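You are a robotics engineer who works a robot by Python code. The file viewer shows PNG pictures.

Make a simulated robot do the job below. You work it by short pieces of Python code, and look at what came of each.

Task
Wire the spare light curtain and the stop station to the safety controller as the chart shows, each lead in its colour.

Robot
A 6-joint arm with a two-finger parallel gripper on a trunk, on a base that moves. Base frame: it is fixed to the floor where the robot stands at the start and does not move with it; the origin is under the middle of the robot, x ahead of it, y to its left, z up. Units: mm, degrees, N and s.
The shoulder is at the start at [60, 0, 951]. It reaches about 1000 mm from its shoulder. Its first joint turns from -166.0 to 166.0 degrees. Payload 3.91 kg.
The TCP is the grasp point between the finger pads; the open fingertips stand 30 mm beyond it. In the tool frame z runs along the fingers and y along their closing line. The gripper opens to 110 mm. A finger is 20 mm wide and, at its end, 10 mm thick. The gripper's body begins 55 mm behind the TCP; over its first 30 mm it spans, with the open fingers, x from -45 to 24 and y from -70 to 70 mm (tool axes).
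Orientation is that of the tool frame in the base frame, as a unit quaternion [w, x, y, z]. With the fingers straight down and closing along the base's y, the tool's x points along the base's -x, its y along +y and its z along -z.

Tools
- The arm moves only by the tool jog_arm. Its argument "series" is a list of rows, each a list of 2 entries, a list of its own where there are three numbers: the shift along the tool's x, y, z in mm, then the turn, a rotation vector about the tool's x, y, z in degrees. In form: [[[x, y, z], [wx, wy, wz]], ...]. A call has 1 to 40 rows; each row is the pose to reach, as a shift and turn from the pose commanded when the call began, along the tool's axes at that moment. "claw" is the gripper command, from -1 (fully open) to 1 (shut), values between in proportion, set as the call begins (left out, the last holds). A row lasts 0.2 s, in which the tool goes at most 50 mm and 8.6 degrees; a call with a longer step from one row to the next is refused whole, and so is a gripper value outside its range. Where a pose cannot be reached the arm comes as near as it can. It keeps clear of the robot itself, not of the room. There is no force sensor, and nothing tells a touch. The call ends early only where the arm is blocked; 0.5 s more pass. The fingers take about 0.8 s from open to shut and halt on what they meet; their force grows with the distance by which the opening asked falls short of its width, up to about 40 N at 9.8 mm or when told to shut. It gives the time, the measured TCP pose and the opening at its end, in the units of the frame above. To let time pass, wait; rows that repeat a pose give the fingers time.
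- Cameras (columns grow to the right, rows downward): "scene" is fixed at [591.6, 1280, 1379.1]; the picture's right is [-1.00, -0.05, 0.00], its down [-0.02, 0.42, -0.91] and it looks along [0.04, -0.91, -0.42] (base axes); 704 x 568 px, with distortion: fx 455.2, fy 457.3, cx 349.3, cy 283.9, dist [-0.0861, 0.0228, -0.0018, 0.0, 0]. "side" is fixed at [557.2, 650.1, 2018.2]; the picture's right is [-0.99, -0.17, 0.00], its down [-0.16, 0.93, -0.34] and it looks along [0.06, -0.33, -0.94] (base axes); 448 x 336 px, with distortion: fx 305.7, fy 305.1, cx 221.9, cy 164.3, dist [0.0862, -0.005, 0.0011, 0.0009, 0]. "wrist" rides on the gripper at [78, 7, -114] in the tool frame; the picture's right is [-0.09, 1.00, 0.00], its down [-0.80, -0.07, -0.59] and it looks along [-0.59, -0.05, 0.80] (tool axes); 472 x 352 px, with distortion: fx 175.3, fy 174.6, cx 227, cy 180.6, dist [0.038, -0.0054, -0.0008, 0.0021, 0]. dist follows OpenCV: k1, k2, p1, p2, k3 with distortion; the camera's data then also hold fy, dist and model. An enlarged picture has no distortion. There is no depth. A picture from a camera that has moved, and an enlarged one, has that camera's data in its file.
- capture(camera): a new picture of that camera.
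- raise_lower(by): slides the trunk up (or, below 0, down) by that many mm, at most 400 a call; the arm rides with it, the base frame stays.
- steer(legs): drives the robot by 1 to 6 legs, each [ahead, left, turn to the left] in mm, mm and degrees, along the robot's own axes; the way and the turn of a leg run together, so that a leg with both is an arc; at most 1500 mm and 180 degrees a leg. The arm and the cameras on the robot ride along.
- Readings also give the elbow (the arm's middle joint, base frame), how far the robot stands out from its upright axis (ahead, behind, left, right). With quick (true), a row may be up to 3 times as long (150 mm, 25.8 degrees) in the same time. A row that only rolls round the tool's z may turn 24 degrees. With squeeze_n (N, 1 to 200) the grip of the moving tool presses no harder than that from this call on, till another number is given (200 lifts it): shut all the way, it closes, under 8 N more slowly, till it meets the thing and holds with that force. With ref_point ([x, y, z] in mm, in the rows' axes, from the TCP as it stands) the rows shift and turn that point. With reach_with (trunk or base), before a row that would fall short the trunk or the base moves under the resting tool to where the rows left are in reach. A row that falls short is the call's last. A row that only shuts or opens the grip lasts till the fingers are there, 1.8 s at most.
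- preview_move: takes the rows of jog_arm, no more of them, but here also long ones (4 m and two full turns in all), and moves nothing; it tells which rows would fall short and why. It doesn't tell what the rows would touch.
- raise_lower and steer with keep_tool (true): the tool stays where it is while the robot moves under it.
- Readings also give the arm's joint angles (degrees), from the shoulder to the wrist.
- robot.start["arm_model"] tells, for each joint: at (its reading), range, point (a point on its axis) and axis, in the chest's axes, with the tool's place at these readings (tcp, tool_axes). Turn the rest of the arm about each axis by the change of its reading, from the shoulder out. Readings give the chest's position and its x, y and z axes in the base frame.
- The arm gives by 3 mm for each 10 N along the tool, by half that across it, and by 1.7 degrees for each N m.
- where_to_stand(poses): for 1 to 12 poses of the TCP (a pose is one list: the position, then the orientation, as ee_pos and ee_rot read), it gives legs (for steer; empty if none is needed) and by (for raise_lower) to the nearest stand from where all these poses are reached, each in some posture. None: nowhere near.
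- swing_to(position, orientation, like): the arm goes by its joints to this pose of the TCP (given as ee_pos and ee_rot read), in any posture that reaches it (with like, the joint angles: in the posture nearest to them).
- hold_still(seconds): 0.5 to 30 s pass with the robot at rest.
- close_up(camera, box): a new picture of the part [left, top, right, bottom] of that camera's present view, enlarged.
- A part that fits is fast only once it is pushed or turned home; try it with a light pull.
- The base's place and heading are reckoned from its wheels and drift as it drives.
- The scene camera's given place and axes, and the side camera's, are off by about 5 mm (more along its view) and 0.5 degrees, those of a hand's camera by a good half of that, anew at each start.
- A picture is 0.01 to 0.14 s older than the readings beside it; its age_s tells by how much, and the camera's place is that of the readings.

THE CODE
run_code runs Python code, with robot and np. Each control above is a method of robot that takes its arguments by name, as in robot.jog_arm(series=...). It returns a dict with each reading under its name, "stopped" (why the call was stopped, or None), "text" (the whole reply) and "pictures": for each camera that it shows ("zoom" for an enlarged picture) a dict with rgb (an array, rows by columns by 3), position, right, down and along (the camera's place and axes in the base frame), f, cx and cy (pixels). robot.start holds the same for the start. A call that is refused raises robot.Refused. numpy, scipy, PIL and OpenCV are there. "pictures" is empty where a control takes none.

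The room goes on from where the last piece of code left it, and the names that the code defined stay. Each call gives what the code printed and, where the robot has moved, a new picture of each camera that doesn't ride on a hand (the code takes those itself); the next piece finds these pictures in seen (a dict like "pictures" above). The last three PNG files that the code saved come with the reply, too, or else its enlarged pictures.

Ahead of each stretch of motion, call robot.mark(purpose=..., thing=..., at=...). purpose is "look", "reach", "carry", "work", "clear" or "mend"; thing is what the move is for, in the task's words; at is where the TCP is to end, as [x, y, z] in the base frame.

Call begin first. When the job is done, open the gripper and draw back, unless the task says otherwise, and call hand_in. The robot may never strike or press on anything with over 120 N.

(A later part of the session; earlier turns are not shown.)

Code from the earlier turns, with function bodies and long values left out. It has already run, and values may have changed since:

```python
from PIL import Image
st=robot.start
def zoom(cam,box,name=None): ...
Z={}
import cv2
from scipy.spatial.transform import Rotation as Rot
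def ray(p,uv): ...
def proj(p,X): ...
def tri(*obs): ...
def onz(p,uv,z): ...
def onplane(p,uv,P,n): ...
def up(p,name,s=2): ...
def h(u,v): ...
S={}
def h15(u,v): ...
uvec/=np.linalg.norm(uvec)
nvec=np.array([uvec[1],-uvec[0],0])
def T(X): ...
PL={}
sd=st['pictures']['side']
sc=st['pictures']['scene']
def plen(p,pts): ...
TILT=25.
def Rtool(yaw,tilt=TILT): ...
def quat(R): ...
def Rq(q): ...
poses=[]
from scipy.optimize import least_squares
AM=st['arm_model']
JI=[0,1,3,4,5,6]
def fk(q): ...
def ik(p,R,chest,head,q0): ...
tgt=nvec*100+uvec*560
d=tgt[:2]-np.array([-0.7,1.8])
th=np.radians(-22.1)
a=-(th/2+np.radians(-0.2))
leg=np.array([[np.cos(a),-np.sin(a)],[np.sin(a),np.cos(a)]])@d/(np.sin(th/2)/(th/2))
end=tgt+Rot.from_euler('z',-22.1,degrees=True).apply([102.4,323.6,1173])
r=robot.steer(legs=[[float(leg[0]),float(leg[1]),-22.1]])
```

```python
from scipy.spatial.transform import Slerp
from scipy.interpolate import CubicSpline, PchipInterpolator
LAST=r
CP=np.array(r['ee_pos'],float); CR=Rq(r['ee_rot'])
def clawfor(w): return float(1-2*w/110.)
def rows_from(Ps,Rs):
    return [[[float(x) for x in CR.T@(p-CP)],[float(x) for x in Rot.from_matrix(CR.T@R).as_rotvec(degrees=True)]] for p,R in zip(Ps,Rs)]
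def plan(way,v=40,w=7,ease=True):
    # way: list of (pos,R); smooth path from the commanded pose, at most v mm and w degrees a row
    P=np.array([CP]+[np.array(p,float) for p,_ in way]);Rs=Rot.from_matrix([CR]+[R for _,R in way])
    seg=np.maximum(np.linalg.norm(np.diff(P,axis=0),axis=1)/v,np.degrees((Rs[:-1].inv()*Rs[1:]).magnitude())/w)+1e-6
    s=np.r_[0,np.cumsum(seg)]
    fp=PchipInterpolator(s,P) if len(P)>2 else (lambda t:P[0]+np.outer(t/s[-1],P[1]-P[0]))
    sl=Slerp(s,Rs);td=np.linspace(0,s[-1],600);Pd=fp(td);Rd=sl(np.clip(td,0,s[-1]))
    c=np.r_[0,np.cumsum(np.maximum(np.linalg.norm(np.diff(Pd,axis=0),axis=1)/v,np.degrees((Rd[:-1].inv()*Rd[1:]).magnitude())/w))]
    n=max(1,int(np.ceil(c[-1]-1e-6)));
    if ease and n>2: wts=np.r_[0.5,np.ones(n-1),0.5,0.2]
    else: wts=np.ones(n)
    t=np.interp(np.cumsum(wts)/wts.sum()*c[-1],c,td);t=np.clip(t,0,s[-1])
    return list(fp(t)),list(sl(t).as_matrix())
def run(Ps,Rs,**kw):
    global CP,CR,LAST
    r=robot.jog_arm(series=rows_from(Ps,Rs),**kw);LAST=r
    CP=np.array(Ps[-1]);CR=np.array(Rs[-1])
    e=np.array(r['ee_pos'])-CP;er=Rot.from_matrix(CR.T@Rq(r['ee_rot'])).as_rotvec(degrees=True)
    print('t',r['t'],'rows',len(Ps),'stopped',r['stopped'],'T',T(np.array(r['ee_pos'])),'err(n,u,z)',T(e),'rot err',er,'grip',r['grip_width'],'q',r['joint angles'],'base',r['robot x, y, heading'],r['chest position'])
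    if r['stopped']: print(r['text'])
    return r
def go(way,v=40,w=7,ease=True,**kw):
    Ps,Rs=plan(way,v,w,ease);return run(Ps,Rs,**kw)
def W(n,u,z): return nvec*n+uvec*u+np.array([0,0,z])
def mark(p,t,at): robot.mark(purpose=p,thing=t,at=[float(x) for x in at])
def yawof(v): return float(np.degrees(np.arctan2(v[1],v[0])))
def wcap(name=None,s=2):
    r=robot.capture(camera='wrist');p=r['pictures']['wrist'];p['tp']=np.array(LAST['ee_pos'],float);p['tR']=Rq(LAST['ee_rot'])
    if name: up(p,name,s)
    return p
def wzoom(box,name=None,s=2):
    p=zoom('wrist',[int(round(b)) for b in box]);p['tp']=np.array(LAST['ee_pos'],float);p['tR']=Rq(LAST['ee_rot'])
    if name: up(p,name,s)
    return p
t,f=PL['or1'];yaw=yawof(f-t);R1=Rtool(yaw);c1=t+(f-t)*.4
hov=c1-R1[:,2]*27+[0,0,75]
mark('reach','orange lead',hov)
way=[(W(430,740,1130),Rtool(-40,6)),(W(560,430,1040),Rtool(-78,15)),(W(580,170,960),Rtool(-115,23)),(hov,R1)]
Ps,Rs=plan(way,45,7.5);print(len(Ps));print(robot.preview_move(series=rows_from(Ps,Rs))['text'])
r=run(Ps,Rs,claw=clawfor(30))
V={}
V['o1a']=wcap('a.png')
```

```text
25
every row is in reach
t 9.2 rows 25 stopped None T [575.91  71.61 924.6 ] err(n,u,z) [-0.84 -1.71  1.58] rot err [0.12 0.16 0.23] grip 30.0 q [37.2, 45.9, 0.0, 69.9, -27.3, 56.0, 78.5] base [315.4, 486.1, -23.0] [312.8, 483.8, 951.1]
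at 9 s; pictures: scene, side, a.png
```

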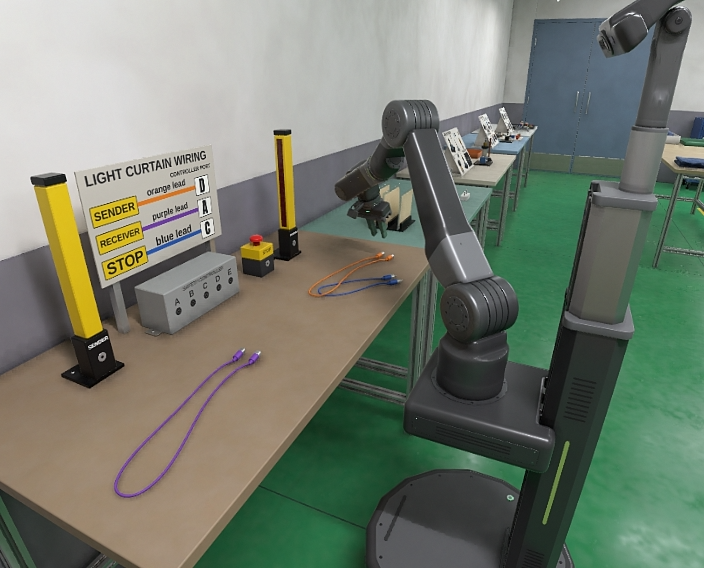

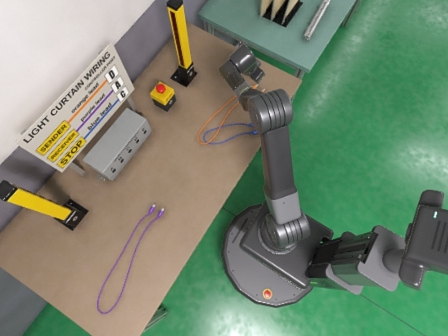

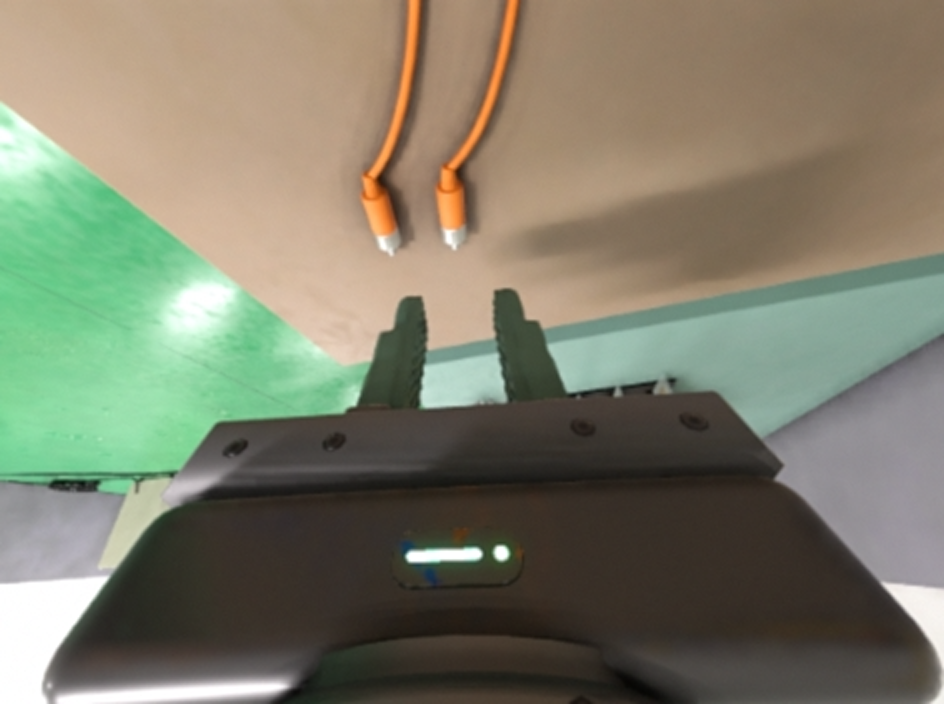

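```python
V['o1az']=wzoom([168,72,247,131],'a.png')
V['o1af']=wzoom([190,135,269,194],'b.png')
Z['s1_grip']=zoom('scene',[325,175,442,270],'c.png')
p=V['o1az'];print({a:b for a,b in p.items() if a!='rgb'})
def camtool(p): 
    R=p['tR'];return R.T@(p['position']-p['tp']),R.T@np.stack([p['right'],p['down'],p['along']],1)
np.set_printoptions(precision=4);print(camtool(p));p0=st['pictures']['wrist'];p0['tp']=np.array(st['ee_pos']);p0['tR']=Rq(st['ee_rot']);print(camtool(p0));np.set_printoptions(precision=2)
print(LAST['ee_pos'],LAST['ee_rot'])
```

```text
{'position': array([633.6, -58.5, 994.4]), 'right': array([ 0.77, -0.64,  0.04]), 'down': array([-0.33, -0.35,  0.88]), 'along': array([-0.55, -0.69, -0.48]), 'f': 1052.8, 'cx': 352.5, 'cy': 646.3, 'age_s': 0.036, 'tp': array([ 560. , -152.3,  924.6]), 'tR': array([[ 0.52,  0.82, -0.24],
       [ 0.74, -0.58, -0.34],
       [-0.42, -0.  , -0.91]])}
(array([  78.7279,    6.1777, -113.3631]), array([[-0.087 , -0.8004, -0.5932],
       [ 0.9962, -0.0704, -0.0512],
       [-0.0009, -0.5954,  0.8034]]))
(array([  78.5,    7.4, -111.7]), array([[-0.0902, -0.7998, -0.5935],
       [ 0.9959, -0.0717, -0.0547],
       [ 0.0011, -0.5959,  0.803 ]]))
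[560.0, -152.3, 924.6] [0.099, 0.867, 0.45, -0.191]
at 9 s; pictures: a.png, b.png, c.png
```

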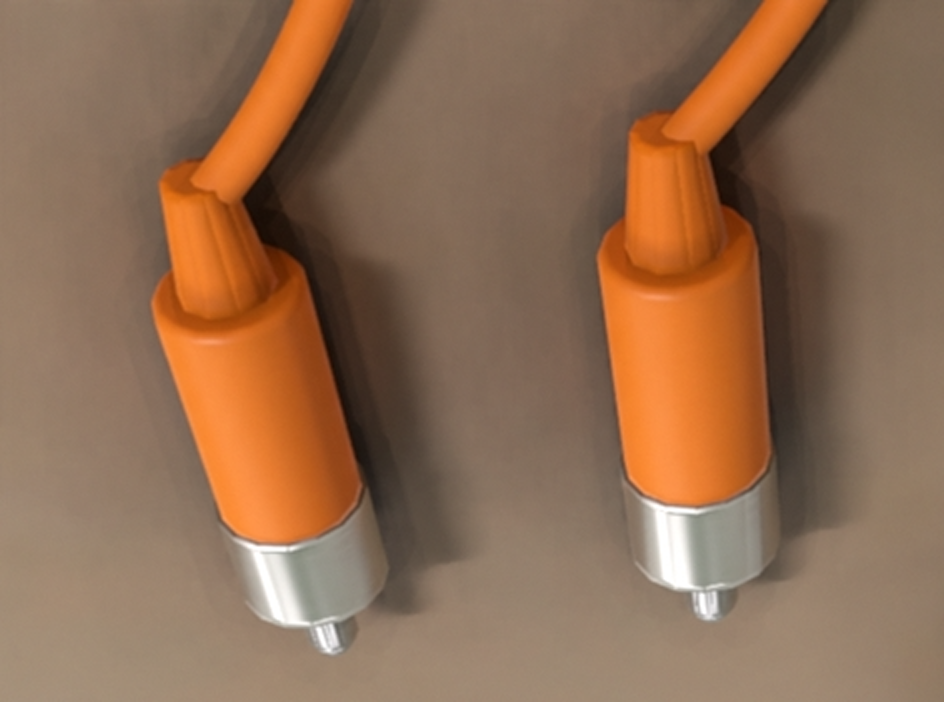

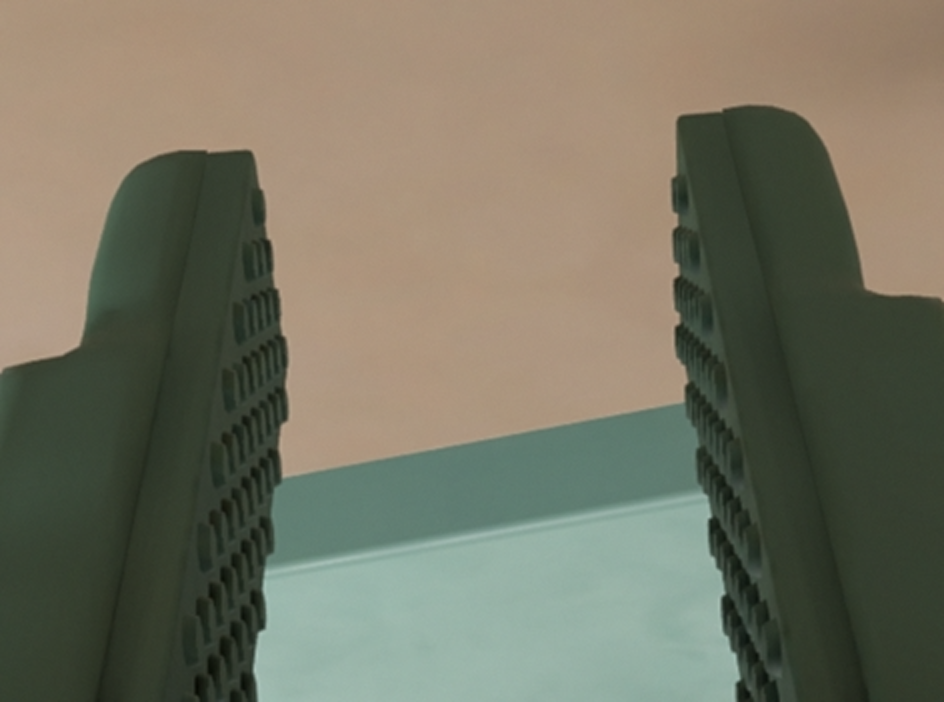

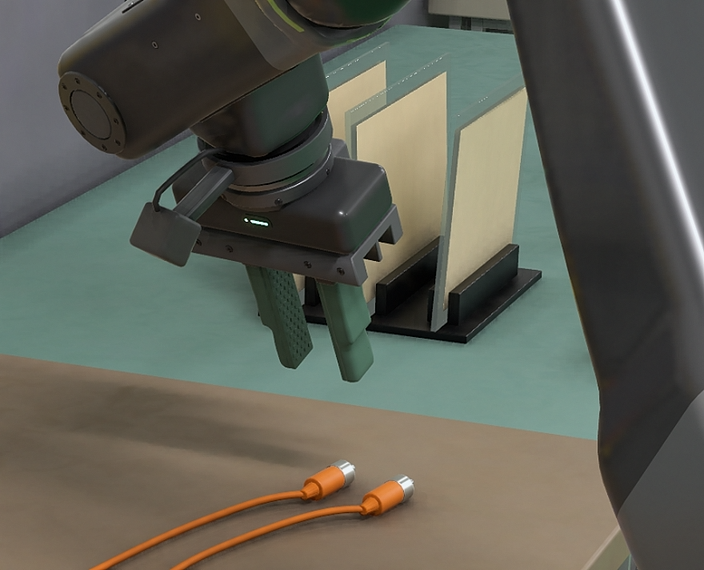

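```python
MC0=np.array([78.3,6.9,-113.6]);MR0=Rot.from_matrix([camtool(V['o1az'])[1],camtool(p0)[1]]).mean().as_matrix()
def toolcam(p,MC,MR):
    q=dict(p);q['position']=MC;q['right'],q['down'],q['along']=MR.T;return q
fobs=[(Z['w0L'],(286,72),(10,-55,30)),(Z['w0L'],(310,152),(-10,-55,30)),(Z['w0R'],(126,47),(10,55,30)),(Z['w0R'],(113,130),(-10,55,30)),
      (V['o1af'],h(253,150),(10,-15,30)),(V['o1af'],h(677,116),(10,15,30))]
for p,uv,X in fobs: print(uv,proj(toolcam(p,MC0,MR0),X))
def res(x):
    MC=MC0+x[:3];MR=Rot.from_rotvec(np.radians(x[3:6])).as_matrix()@MR0
    o=[]
    for p,uv,X in fobs:
        X=np.array(X,float);X[1]+=np.sign(X[1])*x[6];o+=list((proj(toolcam(p,MC,MR),X)-uv)/1.5)
    return np.r_[o,x[:3]/2.5,x[3:6]/0.3,(x[6]-.6)/.3]
s=least_squares(res,np.zeros(7));print(s.x,s.fun)
MC=MC0+s.x[:3];MR=Rot.from_rotvec(np.radians(s.x[3:6])).as_matrix()@MR0
def wc(p,tp=None,tR=None):
    tp=p['tp'] if tp is None else tp;tR=p['tR'] if tR is None else tR
    return toolcam(p,tp+tR@MC,tR@MR)
p=wc(V['o1az'])
for nm,uv in [('tail',(662,133)),('rear',(678,247)),('tip',(715,600)),('tail2',(196,181)),('tip2',(333,635))]:
    print(nm,onz(p,h(*uv),823),T(onz(p,h(*uv),823)))
sg=Z['s1_grip'];tp=V['o1az']['tp'];tR=V['o1az']['tR']
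for X in [(10,-15.6,30),(-10,-15.6,30),(10,15.6,30),(-10,15.6,30),(10,-25,30),(-10,-25,30),(78,7,-114)]: print(X,proj(sg,tp+tR@np.array(X)))
print(proj(sg,PL['or1'][0]),proj(sg,PL['or1'][1]))
up(zoom('scene',[355,205,405,275]),'a.png',1.5)
```

```text
(286, 72) [279.92  71.81]
(310, 152) [306.48 152.5 ]
(126, 47) [106.78  49.02]
(113, 130) [ 95.56 136.07]
(126.25, 74.75) [116.99  76.34]
(338.25, 57.75) [316.22  60.06]
[-0.45 -2.34  1.12 -0.07 -0.1   0.18  0.84] [-0.6  -0.42  1.2   0.38 -0.48 -0.97 -0.09  2.33 -0.12 -0.06  0.09 -0.79 -0.18 -0.94  0.45 -0.23 -0.34  0.6   0.8 ]
tail [ 563.96 -144.22  823.  ] [576.5   80.58 823.  ]
rear [ 558.14 -153.1   823.  ] [574.48  70.16 823.  ]
tip [ 534.52 -186.73  823.  ] [565.4   30.08 823.  ]
tail2 [ 531.29 -121.15  823.  ] [537.52  89.53 823.  ]
tip2 [ 501.   -163.11  823.  ] [525.42  39.22 823.  ]
(10, -15.6, 30) [358.29 374.69]
(-10, -15.6, 30) [377.13 351.84]
(10, 15.6, 30) [311.63 363.49]
(-10, 15.6, 30) [330.54 340.97]
(10, -25, 30) [372.56 378.12]
(-10, -25, 30) [391.37 355.17]
(78, 7, -114) [192.81 235.87]
[316.28 494.86] [366.25 466.58]
at 9 s; pictures: a.png
```

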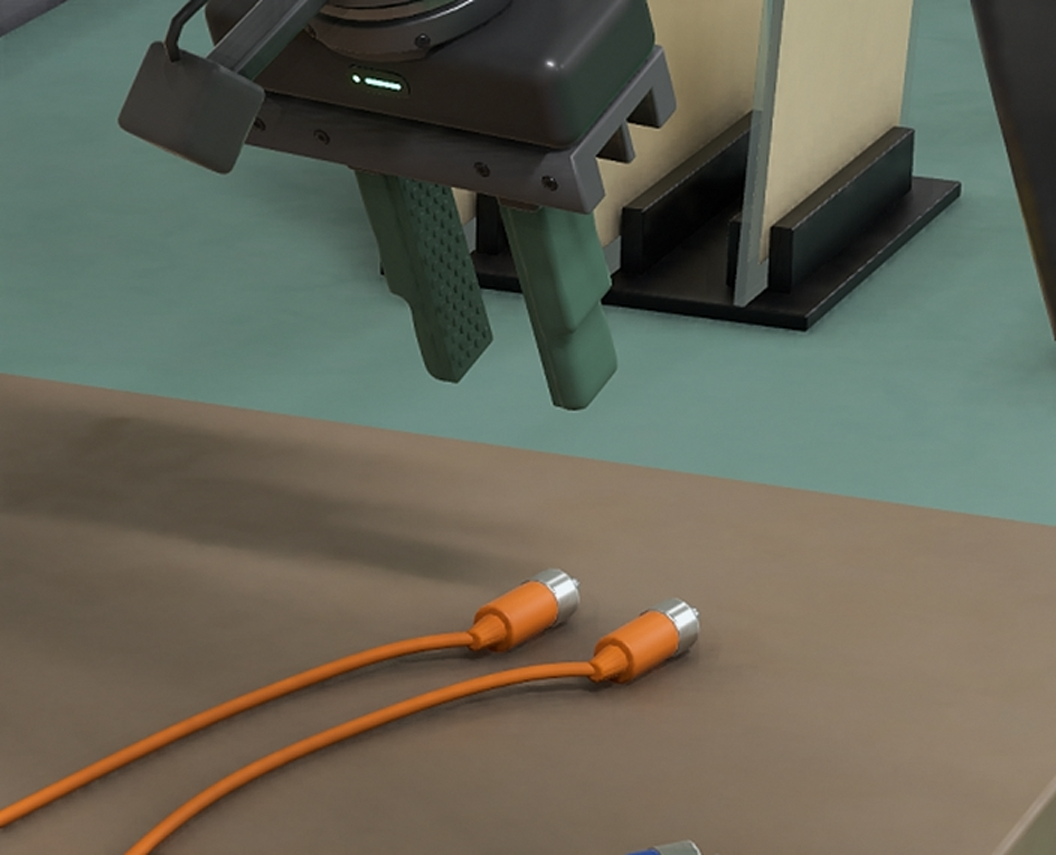

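```python
CP=np.array(LAST['ee_pos'],float);CR=Rq(LAST['ee_rot'])
for k in ['o1a','o1az','o1af']: V[k]['cp']=CP.copy();V[k]['cR']=CR.copy()
def tag(p):
    p['tp']=np.array(LAST['ee_pos'],float);p['tR']=Rq(LAST['ee_rot']);p['cp']=CP.copy();p['cR']=CR.copy();return p
def wcap(name=None,s=2):
    p=tag(robot.capture(camera='wrist')['pictures']['wrist'])
    if name: up(p,name,s)
    return p
def wzoom(box,name=None,s=2):
    p=tag(zoom('wrist',[int(round(b)) for b in box]))
    if name: up(p,name,s)
    return p
def wcc(p): return wc(p,p['cp'],p['cR'])
def wzat(X,name=None,half=(39.5,29.5)):
    u,v=proj(wc(p0,CP,CR),X);return wzoom([u-half[0],v-half[1],u+half[0],v+half[1]],name)
R1=Rtool(-124.7);c1=np.array([551.7,-161.9,823])
g=c1-R1[:,2]*27+[0,0,22]
mark('reach','orange lead',g)
r=go([(g,R1)],v=25)
V['o1bz']=wzat(c1,'a.png');print(camtool(V['o1bz'])[0])
Z['s2']=zoom('scene',[355,215,405,285]);up(Z['s2'],'b.png',1.5)
```

```text
t 10.7 rows 5 stopped None T [572.71  72.02 869.1 ] err(n,u,z) [-1.61  1.3  -0.37] rot err [-0.06  0.21 -0.07] grip 30.0 q [37.6, 49.7, 0.0, 73.5, -29.8, 49.3, 81.9] base [315.4, 486.1, -23.0] [312.8, 483.7, 951.1]
[  78.71    6.51 -112.91]
at 11 s; pictures: scene, side, a.png, b.png
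```

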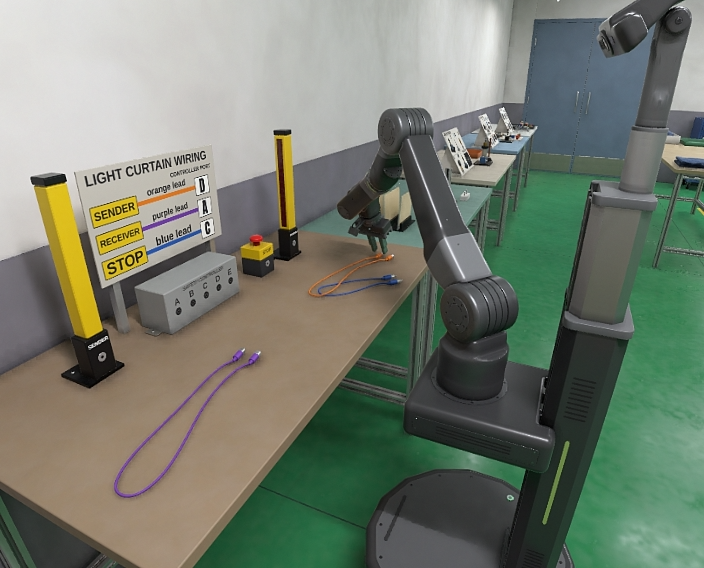

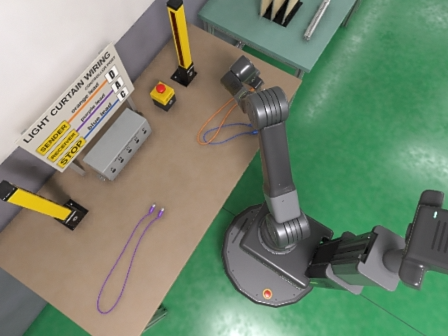

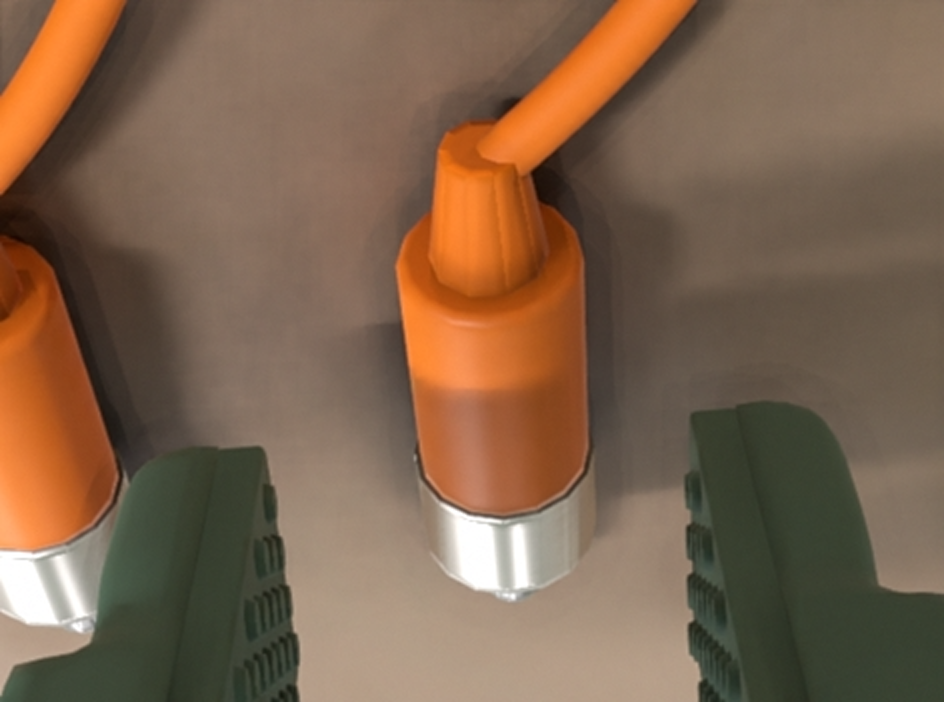

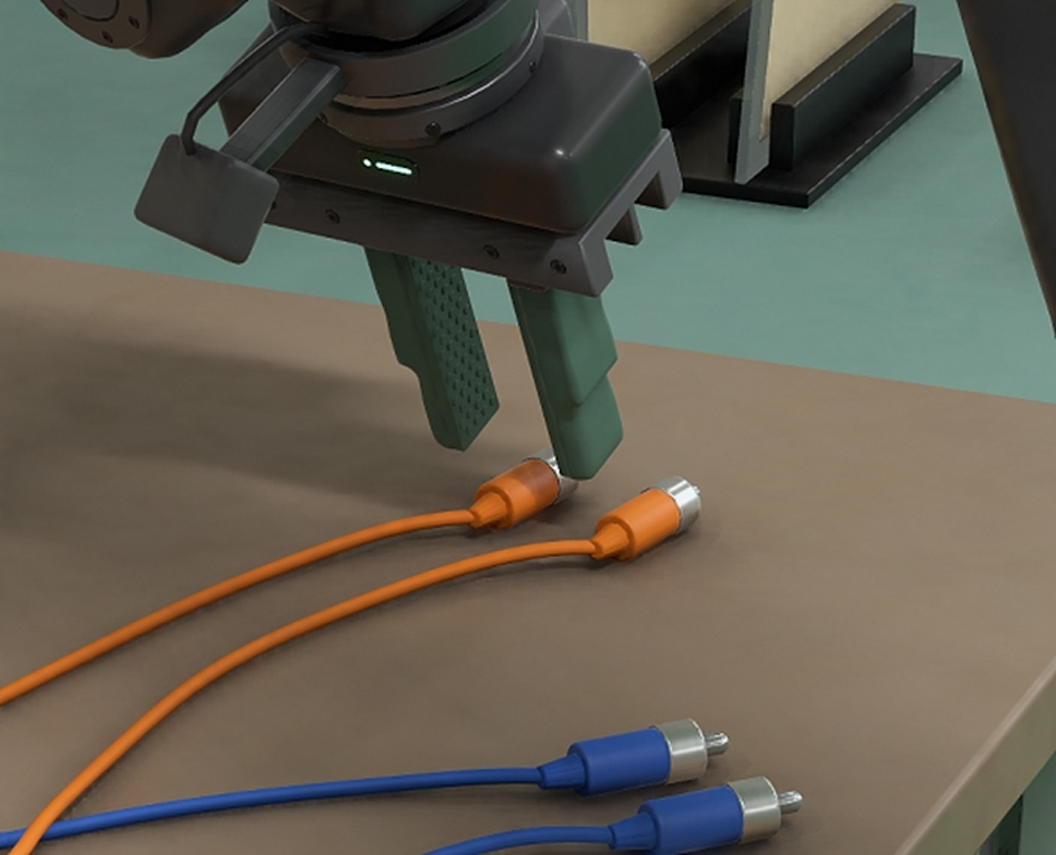

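```python
from scipy.ndimage import map_coordinates, gaussian_filter
DIM=dict(rt=3.2,s1=10.,rb=7.3,s2=32.3,s3=42.3,rc=7.6,s4=52.,rp=2.3)
def axis_of(yaw,pitch): 
    y,p=np.radians([yaw,pitch]);return np.array([np.cos(y)*np.cos(p),np.sin(y)*np.cos(p),np.sin(p)])
def plug_curves(cam,t,a,D,parts='bcft'):
    # returns list of 3D polylines seen from behind/above
    C=np.array(cam['position']);w=C-t;w=w-a*(w@a);dist=np.linalg.norm(w);e1=w/dist;e2=np.cross(a,e1);out=[]
    def circ(s,r,ang): return t+a*s+r*(np.outer(np.cos(ang),e1)+np.outer(np.sin(ang),e2))
    if 'b' in parts:
        al=np.arccos(D['rb']/dist)
        for sg in(1,-1): out.append(np.vstack([circ(s,D['rb'],np.array([sg*al])) for s in np.linspace(D['s1']+2.5,D['s2']-2.5,12)]))
    if 'c' in parts: out.append(circ(D['s2'],D['rb'],np.radians(np.linspace(-60,60,15))))
    if 'f' in parts: out.append(circ(D['s3'],D['rc'],np.radians(np.r_[np.linspace(-70,-25,7)])));out.append(circ(D['s3'],D['rc'],np.radians(np.r_[np.linspace(25,70,7)])))
    if 't' in parts: out.append(circ(0,D['rt'],np.radians(np.linspace(90,270,13))))
    if 'r' in parts: out.append(circ(D['s1']+.8,D['rb'],np.radians(np.linspace(100,130,5))));out.append(circ(D['s1']+.8,D['rb'],np.radians(np.linspace(230,260,5))))
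    return out
def pts_normals(cam,curves):
    U=[];N=[]
    for c in curves:
        uv=proj(cam,c);g=np.gradient(uv,axis=0);g/=np.linalg.norm(g,axis=1)[:,None];U.append(uv);N.append(np.c_[-g[:,1],g[:,0]])
    return np.vstack(U),np.vstack(N)
def edges(img,U,N,rng):
    im=gaussian_filter(img.astype(float),(0.7,0.7,0));ts=np.arange(-rng,rng+.01,.25);E=[];Wt=[]
    for u,n in zip(U,N):
        xy=u+np.outer(ts,n);pr=np.stack([map_coordinates(im[...,k],[xy[:,1],xy[:,0]],order=1,mode='nearest') for k in range(3)],1)
        g=np.linalg.norm(np.gradient(pr,axis=0),axis=1)*4;g=gaussian_filter(g,2);i=np.argmax(g*np.exp(-.5*(ts/(rng*.9))**2));E.append(xy[i]);Wt.append(1. if g[i]>4 and 0<i<len(ts)-1 and 0<xy[i,0]<img.shape[1]-1 and 0<xy[i,1]<img.shape[0]-1 else 0.)
    return np.array(E),np.array(Wt)
def efit(views,curvefn,x0,prior=None,rngs=(9,6,4,3)):
    # views: cameras with rgb; curvefn(i,cam,x)->curves
    x=np.array(x0,float)
    for rng in rngs:
        ob=[]
        for i,c in enumerate(views):
            U,N=pts_normals(c,curvefn(i,c,x));E,Wt=edges(c['rgb'],U,N,rng);ob.append((E,N,Wt))
        def f(x):
            o=[((np.vstack([proj(c,k) for k in curvefn(i,c,x)])-E)*N).sum(1)*Wt/.6 for i,(c,(E,N,Wt)) in enumerate(zip(views,ob))]
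            return np.concatenate(o+([prior(x)] if prior else []))
        s=least_squares(f,x,loss='soft_l1',diff_step=None,x_scale=1.);x=s.x
    print('median px',np.median(np.abs(s.fun))*.6,'n',len(s.fun))
    return x,ob
def overlay(cam,curves,name=None,E=None,s=2):
    im=cv2.resize(cam['rgb'],None,fx=s,fy=s,interpolation=cv2.INTER_CUBIC).copy()
    for c in curves:
        uv=(np.atleast_2d(proj(cam,c))+.5)*s-.5;cv2.polylines(im,[np.round(uv*16).astype(np.int32)],False,(0,255,255),1,cv2.LINE_AA,4)
    if E is not None:
        for e in E: cv2.circle(im,tuple(int(round(k)) for k in (e+.5)*s-.5),2,(255,0,0),-1)
    if name: Image.fromarray(im).save(name)
    return im
for nm,fn in [('cmd',wcc),('meas',wc)]:
    A_,B_=fn(V['o1az']),fn(V['o1bz'])
    print(nm,tri((A_,h(662,133)),(B_,h(478,146))),tri((A_,h(700,508)),(B_,h(505,517))),tri((A_,h(710,590)),(B_,h(510,592))))
A_,B_=wcc(V['o1az']),wcc(V['o1bz'])
t0=tri((A_,h(662,133)),(B_,h(478,146)))[0]
keys=['rt','rb','s2','s3','rc']
def cf(i,c,x):
    D=dict(DIM);D.update(zip(keys,x[5:10]));return plug_curves(c,x[:3]+(x[10:13] if i==0 else 0),axis_of(x[3],x[4]),D)
x,ob=efit([A_,B_],cf,[*t0,-124.7,0,*[DIM[k] for k in keys],0,0,0],prior=lambda x:np.r_[x[10:13]/.3,(x[4]-.5)/1])
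print(x);overlay(A_,cf(0,A_,x),'a.png',ob[0][0]);overlay(B_,cf(1,B_,x),'b.png',ob[1][0]);
```

```text
cmd (array([ 566.01, -142.99,  826.28]), [0.86, 0.86]) (array([ 547.91, -168.62,  834.78]), [0.65, 0.65]) (array([ 542.62, -176.16,  835.71]), [0.51, 0.51])
meas (array([ 563.13, -145.23,  820.97]), [0.02, 0.02]) (array([ 544.99, -171.  ,  830.71]), [0.22, 0.22]) (array([ 539.66, -178.63,  831.79]), [0.35, 0.35])
median px 0.17668653272104748 n 136
[ 567.23 -143.09  827.45 -125.49    1.31    3.09    6.95   31.89   41.6     7.32   -1.26    0.9     0.03]
at 11 s; pictures: a.png, b.png
```

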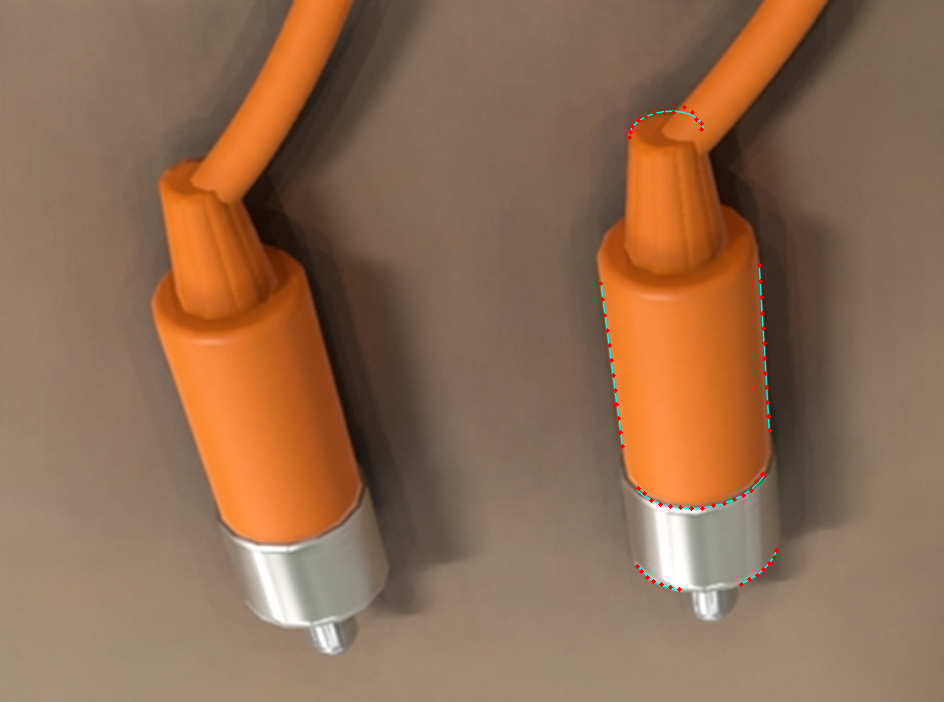

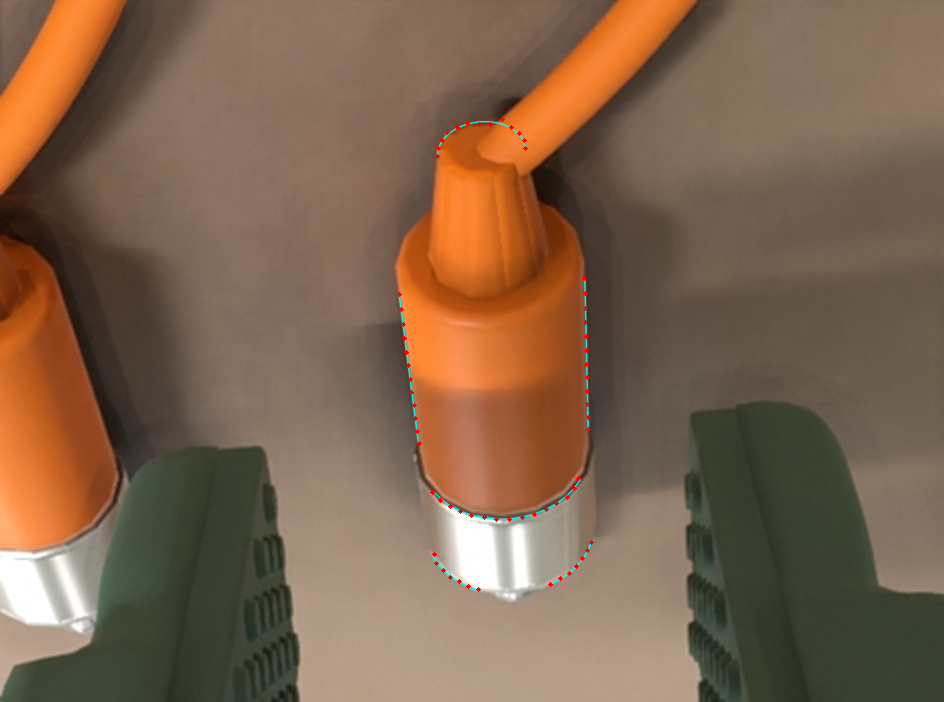

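```python
def crop(p,box,name,s=6):
    l,t,r_,b=box;im=cv2.resize(p['rgb'][t:b,l:r_],None,fx=s,fy=s,interpolation=cv2.INTER_CUBIC);Image.fromarray(im).save(name)
    return lambda u,v:((u+.5)/s-.5+l,(v+.5)/s-.5+t)
cr=crop(Z['s2'],(270,240,480,385),'a.png',5)
cr2=crop(Z['s2'],(350,470,550,570),'b.png',5)
print(Z['s2']['f'])
Bm=wc(V['o1bz']);tp,tR=V['o1bz']['tp'],V['o1bz']['tR']
for X in [(10,15.8,30),(-10,15.8,30)]: print(X,(proj(Z['s2'],tp+tR@np.array(X))-[270,240]+.5)*5-.5)
for z in (819,821,823,825,827):
    X=onz(Bm,h(478,146),z);print(z,X,(proj(Z['s2'],X)-[270,240]+.5)*5-.5)
```

```text
3712.6
(10, 15.8, 30) [301.66 279.09]
(-10, 15.8, 30) [427.31 123.3 ]
819 [ 562.03 -146.7   819.  ] [372.52 561.37]
821 [ 563.13 -145.19  821.  ] [359.95 545.18]
823 [ 564.23 -143.68  823.  ] [347.34 528.95]
825 [ 565.33 -142.17  825.  ] [334.7  512.67]
827 [ 566.43 -140.65  827.  ] [322.02 496.35]
at 11 s; pictures: a.png, b.png
```

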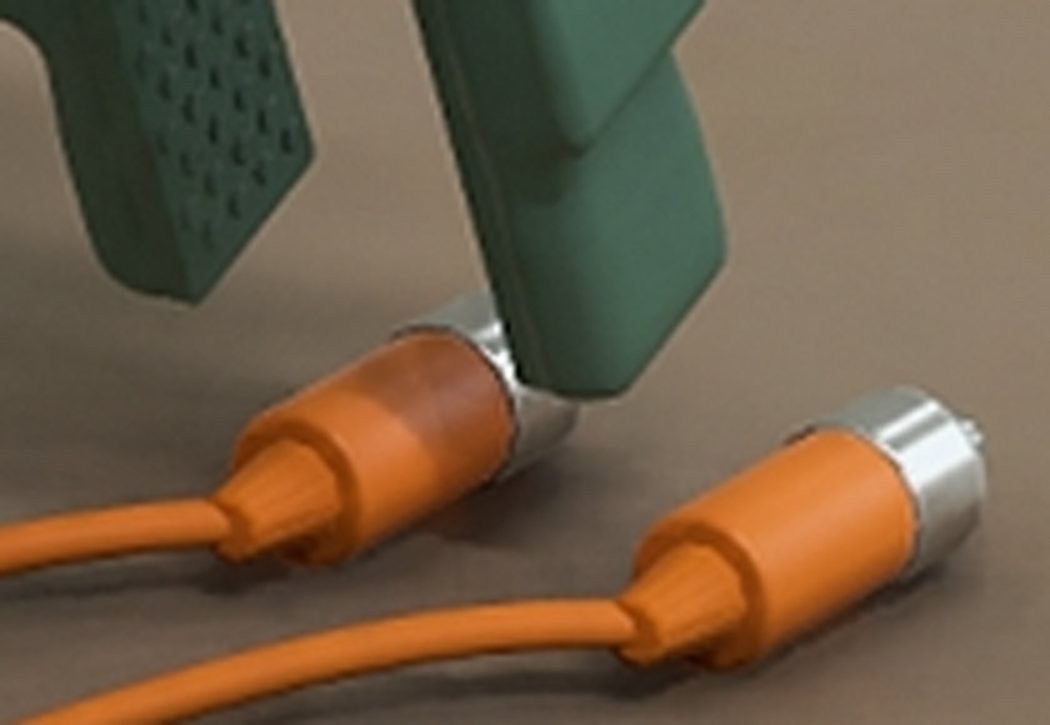

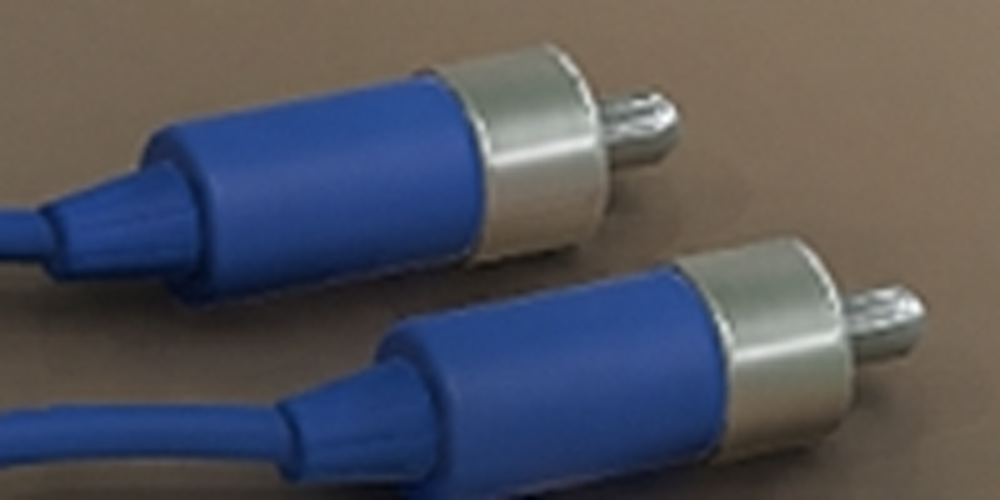

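```python
DIM.update(rt=3.12,rb=7.0,s2=32.1,s3=41.9,rc=7.38)
def fitplug(p,t0,yaw,name='a.png',pitch=(1.,1.),zprior=None,parts='bcft',rngs=(12,8,5,3)):
    cam=wcc(p);cf=lambda i,c,x:plug_curves(c,x[:3],axis_of(x[3],x[4]),DIM,parts)
    pr=lambda x:np.r_[(x[4]-pitch[0])/pitch[1],((x[2]-zprior[0])/zprior[1] if zprior else 0)]
    x,ob=efit([cam],cf,[*t0,yaw,pitch[0]],prior=pr,rngs=rngs)
    if name: overlay(cam,cf(0,cam,x),name,ob[0][0])
    return x
x=fitplug(V['o1bz'],[566.8,-143.7,826.5],-125.3,None);print(x)
GS,GZ=22.5,27.5
R1=Rtool(x[3]);g=x[:3]+axis_of(x[3],x[4])*GS-R1[:,2]*GZ;print(g-CP)
mark('reach','orange lead',g)
r=go([(g,R1)],v=12)
V['o1cz']=wzat(g+R1[:,2]*GZ,None)
x2=fitplug(V['o1cz'],x[:3],x[3],'a.png');print(x2,CR.T@(x2[:3]+axis_of(*x2[3:])*GS-CP))
Z['s3']=zoom('scene',[355,215,405,285]);crop(Z['s3'],(270,260,480,405),'b.png',5);
```

```text
median px 0.21729495465439466 n 68
[ 566.74 -143.74  826.64 -125.47    1.25]
[  2.24  -0.08 -17.42]
t 11.6 rows 2 stopped None T [575.47  72.94 852.  ] err(n,u,z) [-0.95  1.44 -0.05] rot err [-0.35 -0.11 -0.15] grip 30.0 q [37.4, 51.2, 0.0, 74.2, -31.3, 47.5, 84.5] base [315.4, 486.1, -23.0] [312.8, 483.7, 951.1]
median px 0.1425601795361549 n 68
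[ 566.51 -143.4   826.28 -125.8     1.4 ] [ 0.26 -0.52 27.71]
at 12 s; pictures: scene, side, a.png, b.png
```

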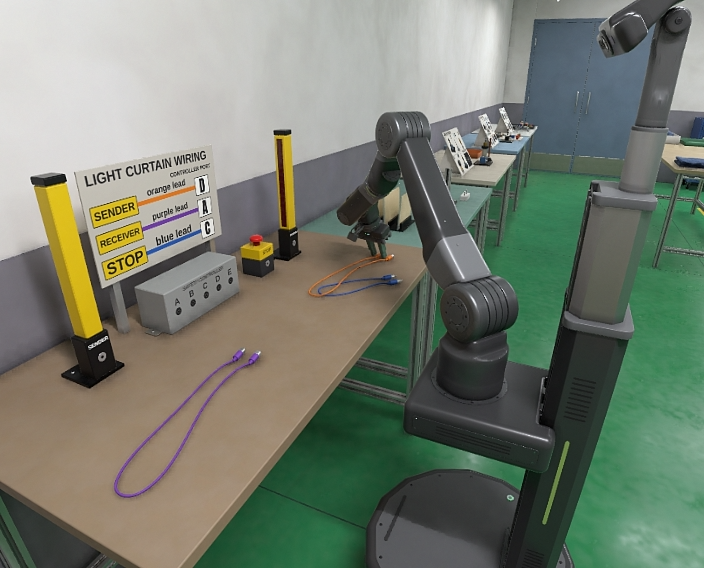

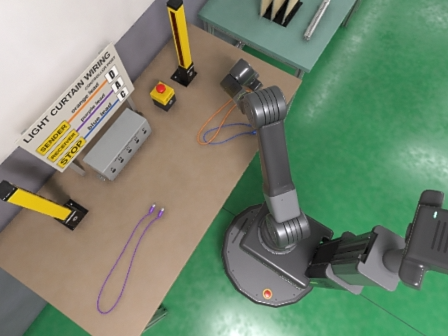

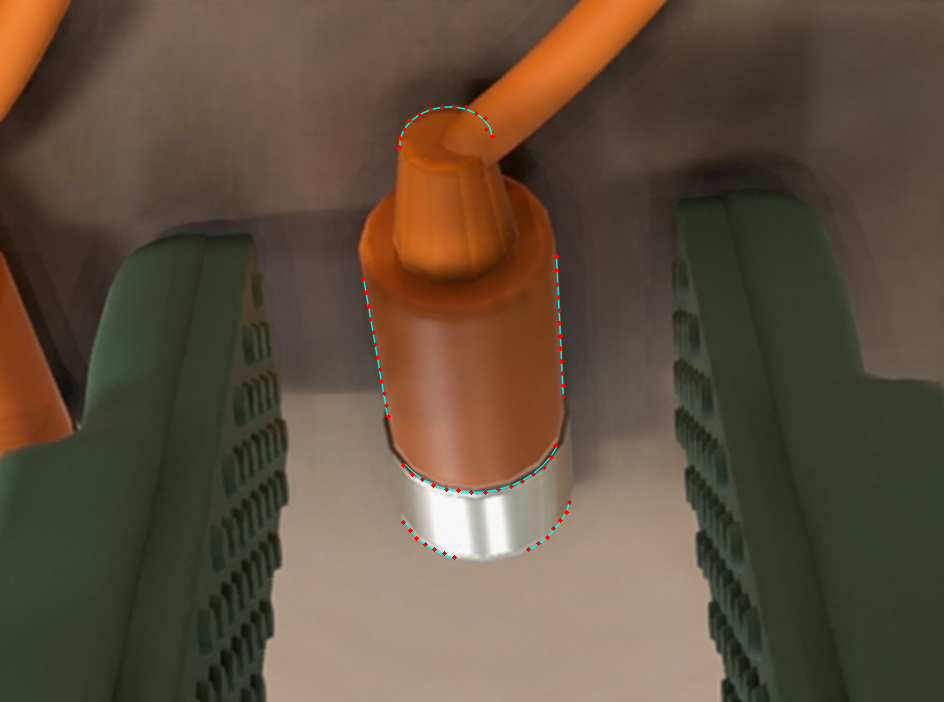

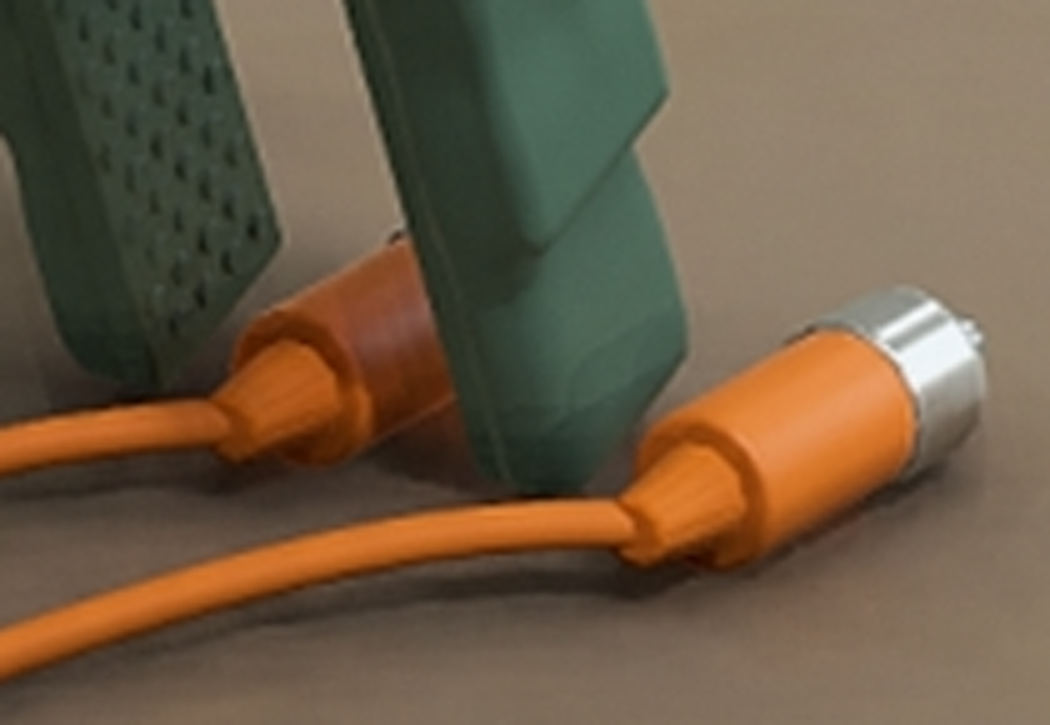

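```python
mark('reach','orange lead',CP)
r=run([CP],[CR],claw=1)
def inhand(name='a.png',init=None,parts='bcft'):
    p=wzat(CP+CR@np.array([0,0,GZ]),None);cam=toolcam(p,MC,MR)
    Q=Rtool(0)  # level frame of the tool: x forward, z up
    cam=toolcam(p,Q@MC,Q@MR)
    x0=init if init is not None else [*(Q@np.array([0,0,GZ])-axis_of(0,1.3)*GS),0,1.3]
    cf=lambda i,c,x:plug_curves(c,x[:3],axis_of(x[3],x[4]),DIM,parts)
    x,ob=efit([cam],cf,x0,prior=lambda x:np.r_[(x[4]-1.3)/3],rngs=(6,4,3,2))
    if name: overlay(cam,cf(0,cam,x),name,ob[0][0])
    print('in hand (level tool frame): tail',x[:3],'yaw,pitch',x[3:],'collar face',x[:3]+axis_of(*x[3:])*DIM['s3'])
    return x,p
H,V['o1d']=inhand()
```

```text
t 12.3 rows 1 stopped None T [575.78  72.96 851.9 ] err(n,u,z) [-0.64  1.47 -0.15] rot err [-0.31 -0.05 -0.42] grip 13.3 q [37.4, 51.2, 0.0, 74.0, -31.2, 47.6, 84.4] base [315.4, 486.1, -23.0] [312.8, 483.6, 951.1]
median px 0.2416485616858406 n 67
in hand (level tool frame): tail [-10.06  -0.34 -26.42] yaw,pitch [0.29 2.1 ] collar face [ 31.81  -0.13 -24.88]
at 12 s; pictures: scene, side, a.png
```

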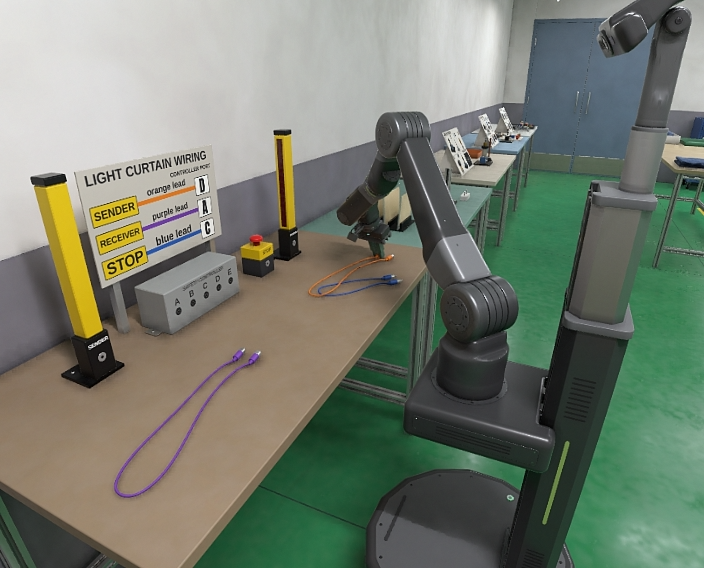

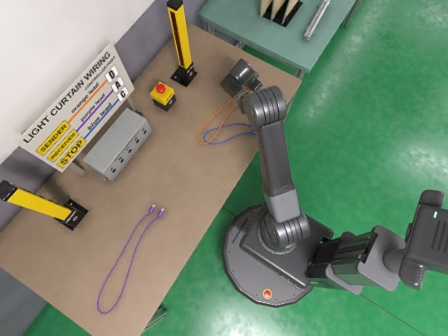

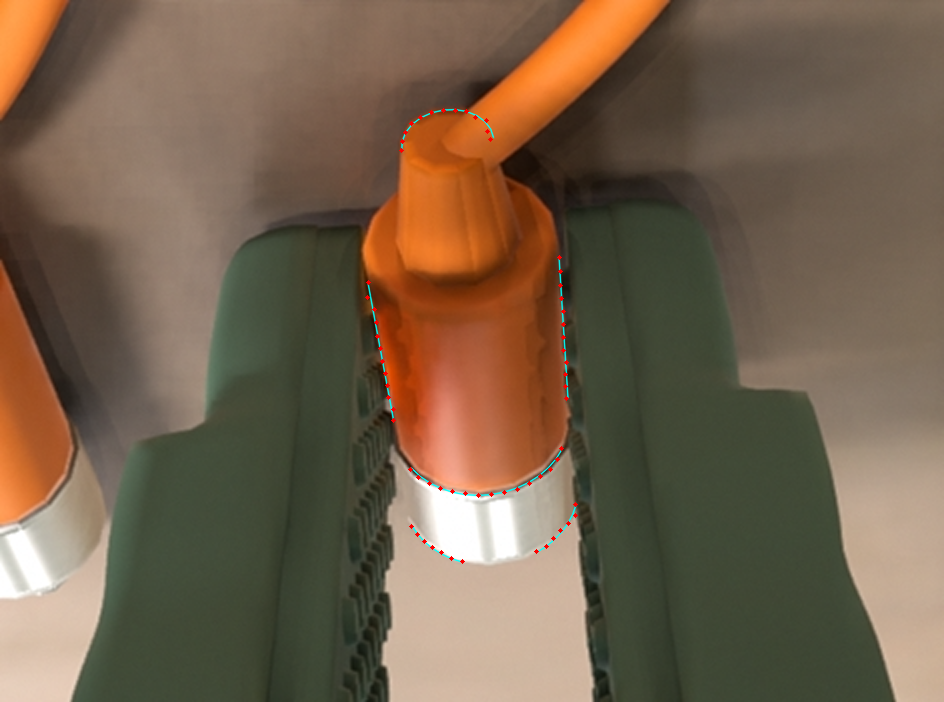

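```python
YAW=-22.3
def face_tool(H): return Rtool(0).T@(H[:3]+axis_of(*H[3:])*DIM['s3'])
def Rins(H,yaw): return Rtool(yaw-H[3]*0,TILT-H[4])
OFF=np.array([0,0,3.3])
Rn=Rins(H,YAW);g=S['D'][0]+OFF-nvec*42-Rn@face_tool(H);print(T(g))
mark('carry','orange lead to port D',g)
way=[(CP+[0,0,30]+uvec*5,CR),(W(625,170,930),Rtool(-105)),(W(700,400,935),Rtool(-52)),(g-nvec*22-uvec*25+[0,0,12],Rtool(YAW-3,24)),(g,Rn)]
r=go(way,v=36,w=7.5)
V['Da']=wcap('a.png')
H,_=inhand('b.png',H)
```

```text
[765.65 563.   893.25]
t 17.3 rows 19 stopped None T [765.29 564.33 892.1 ] err(n,u,z) [-0.36  1.33 -1.15] rot err [ 0.1  -0.3  -0.18] grip 13.2 q [-7.8, 39.6, 0.0, 83.4, -5.1, 33.9, 10.5] base [315.4, 486.1, -23.0] [314.7, 484.6, 951.6]
median px 0.30219013479182466 n 67
in hand (level tool frame): tail [ -8.09  -0.19 -27.96] yaw,pitch [0.02 2.77] collar face [ 33.76  -0.18 -25.93]
at 18 s; pictures: scene, side, a.png, b.png
```

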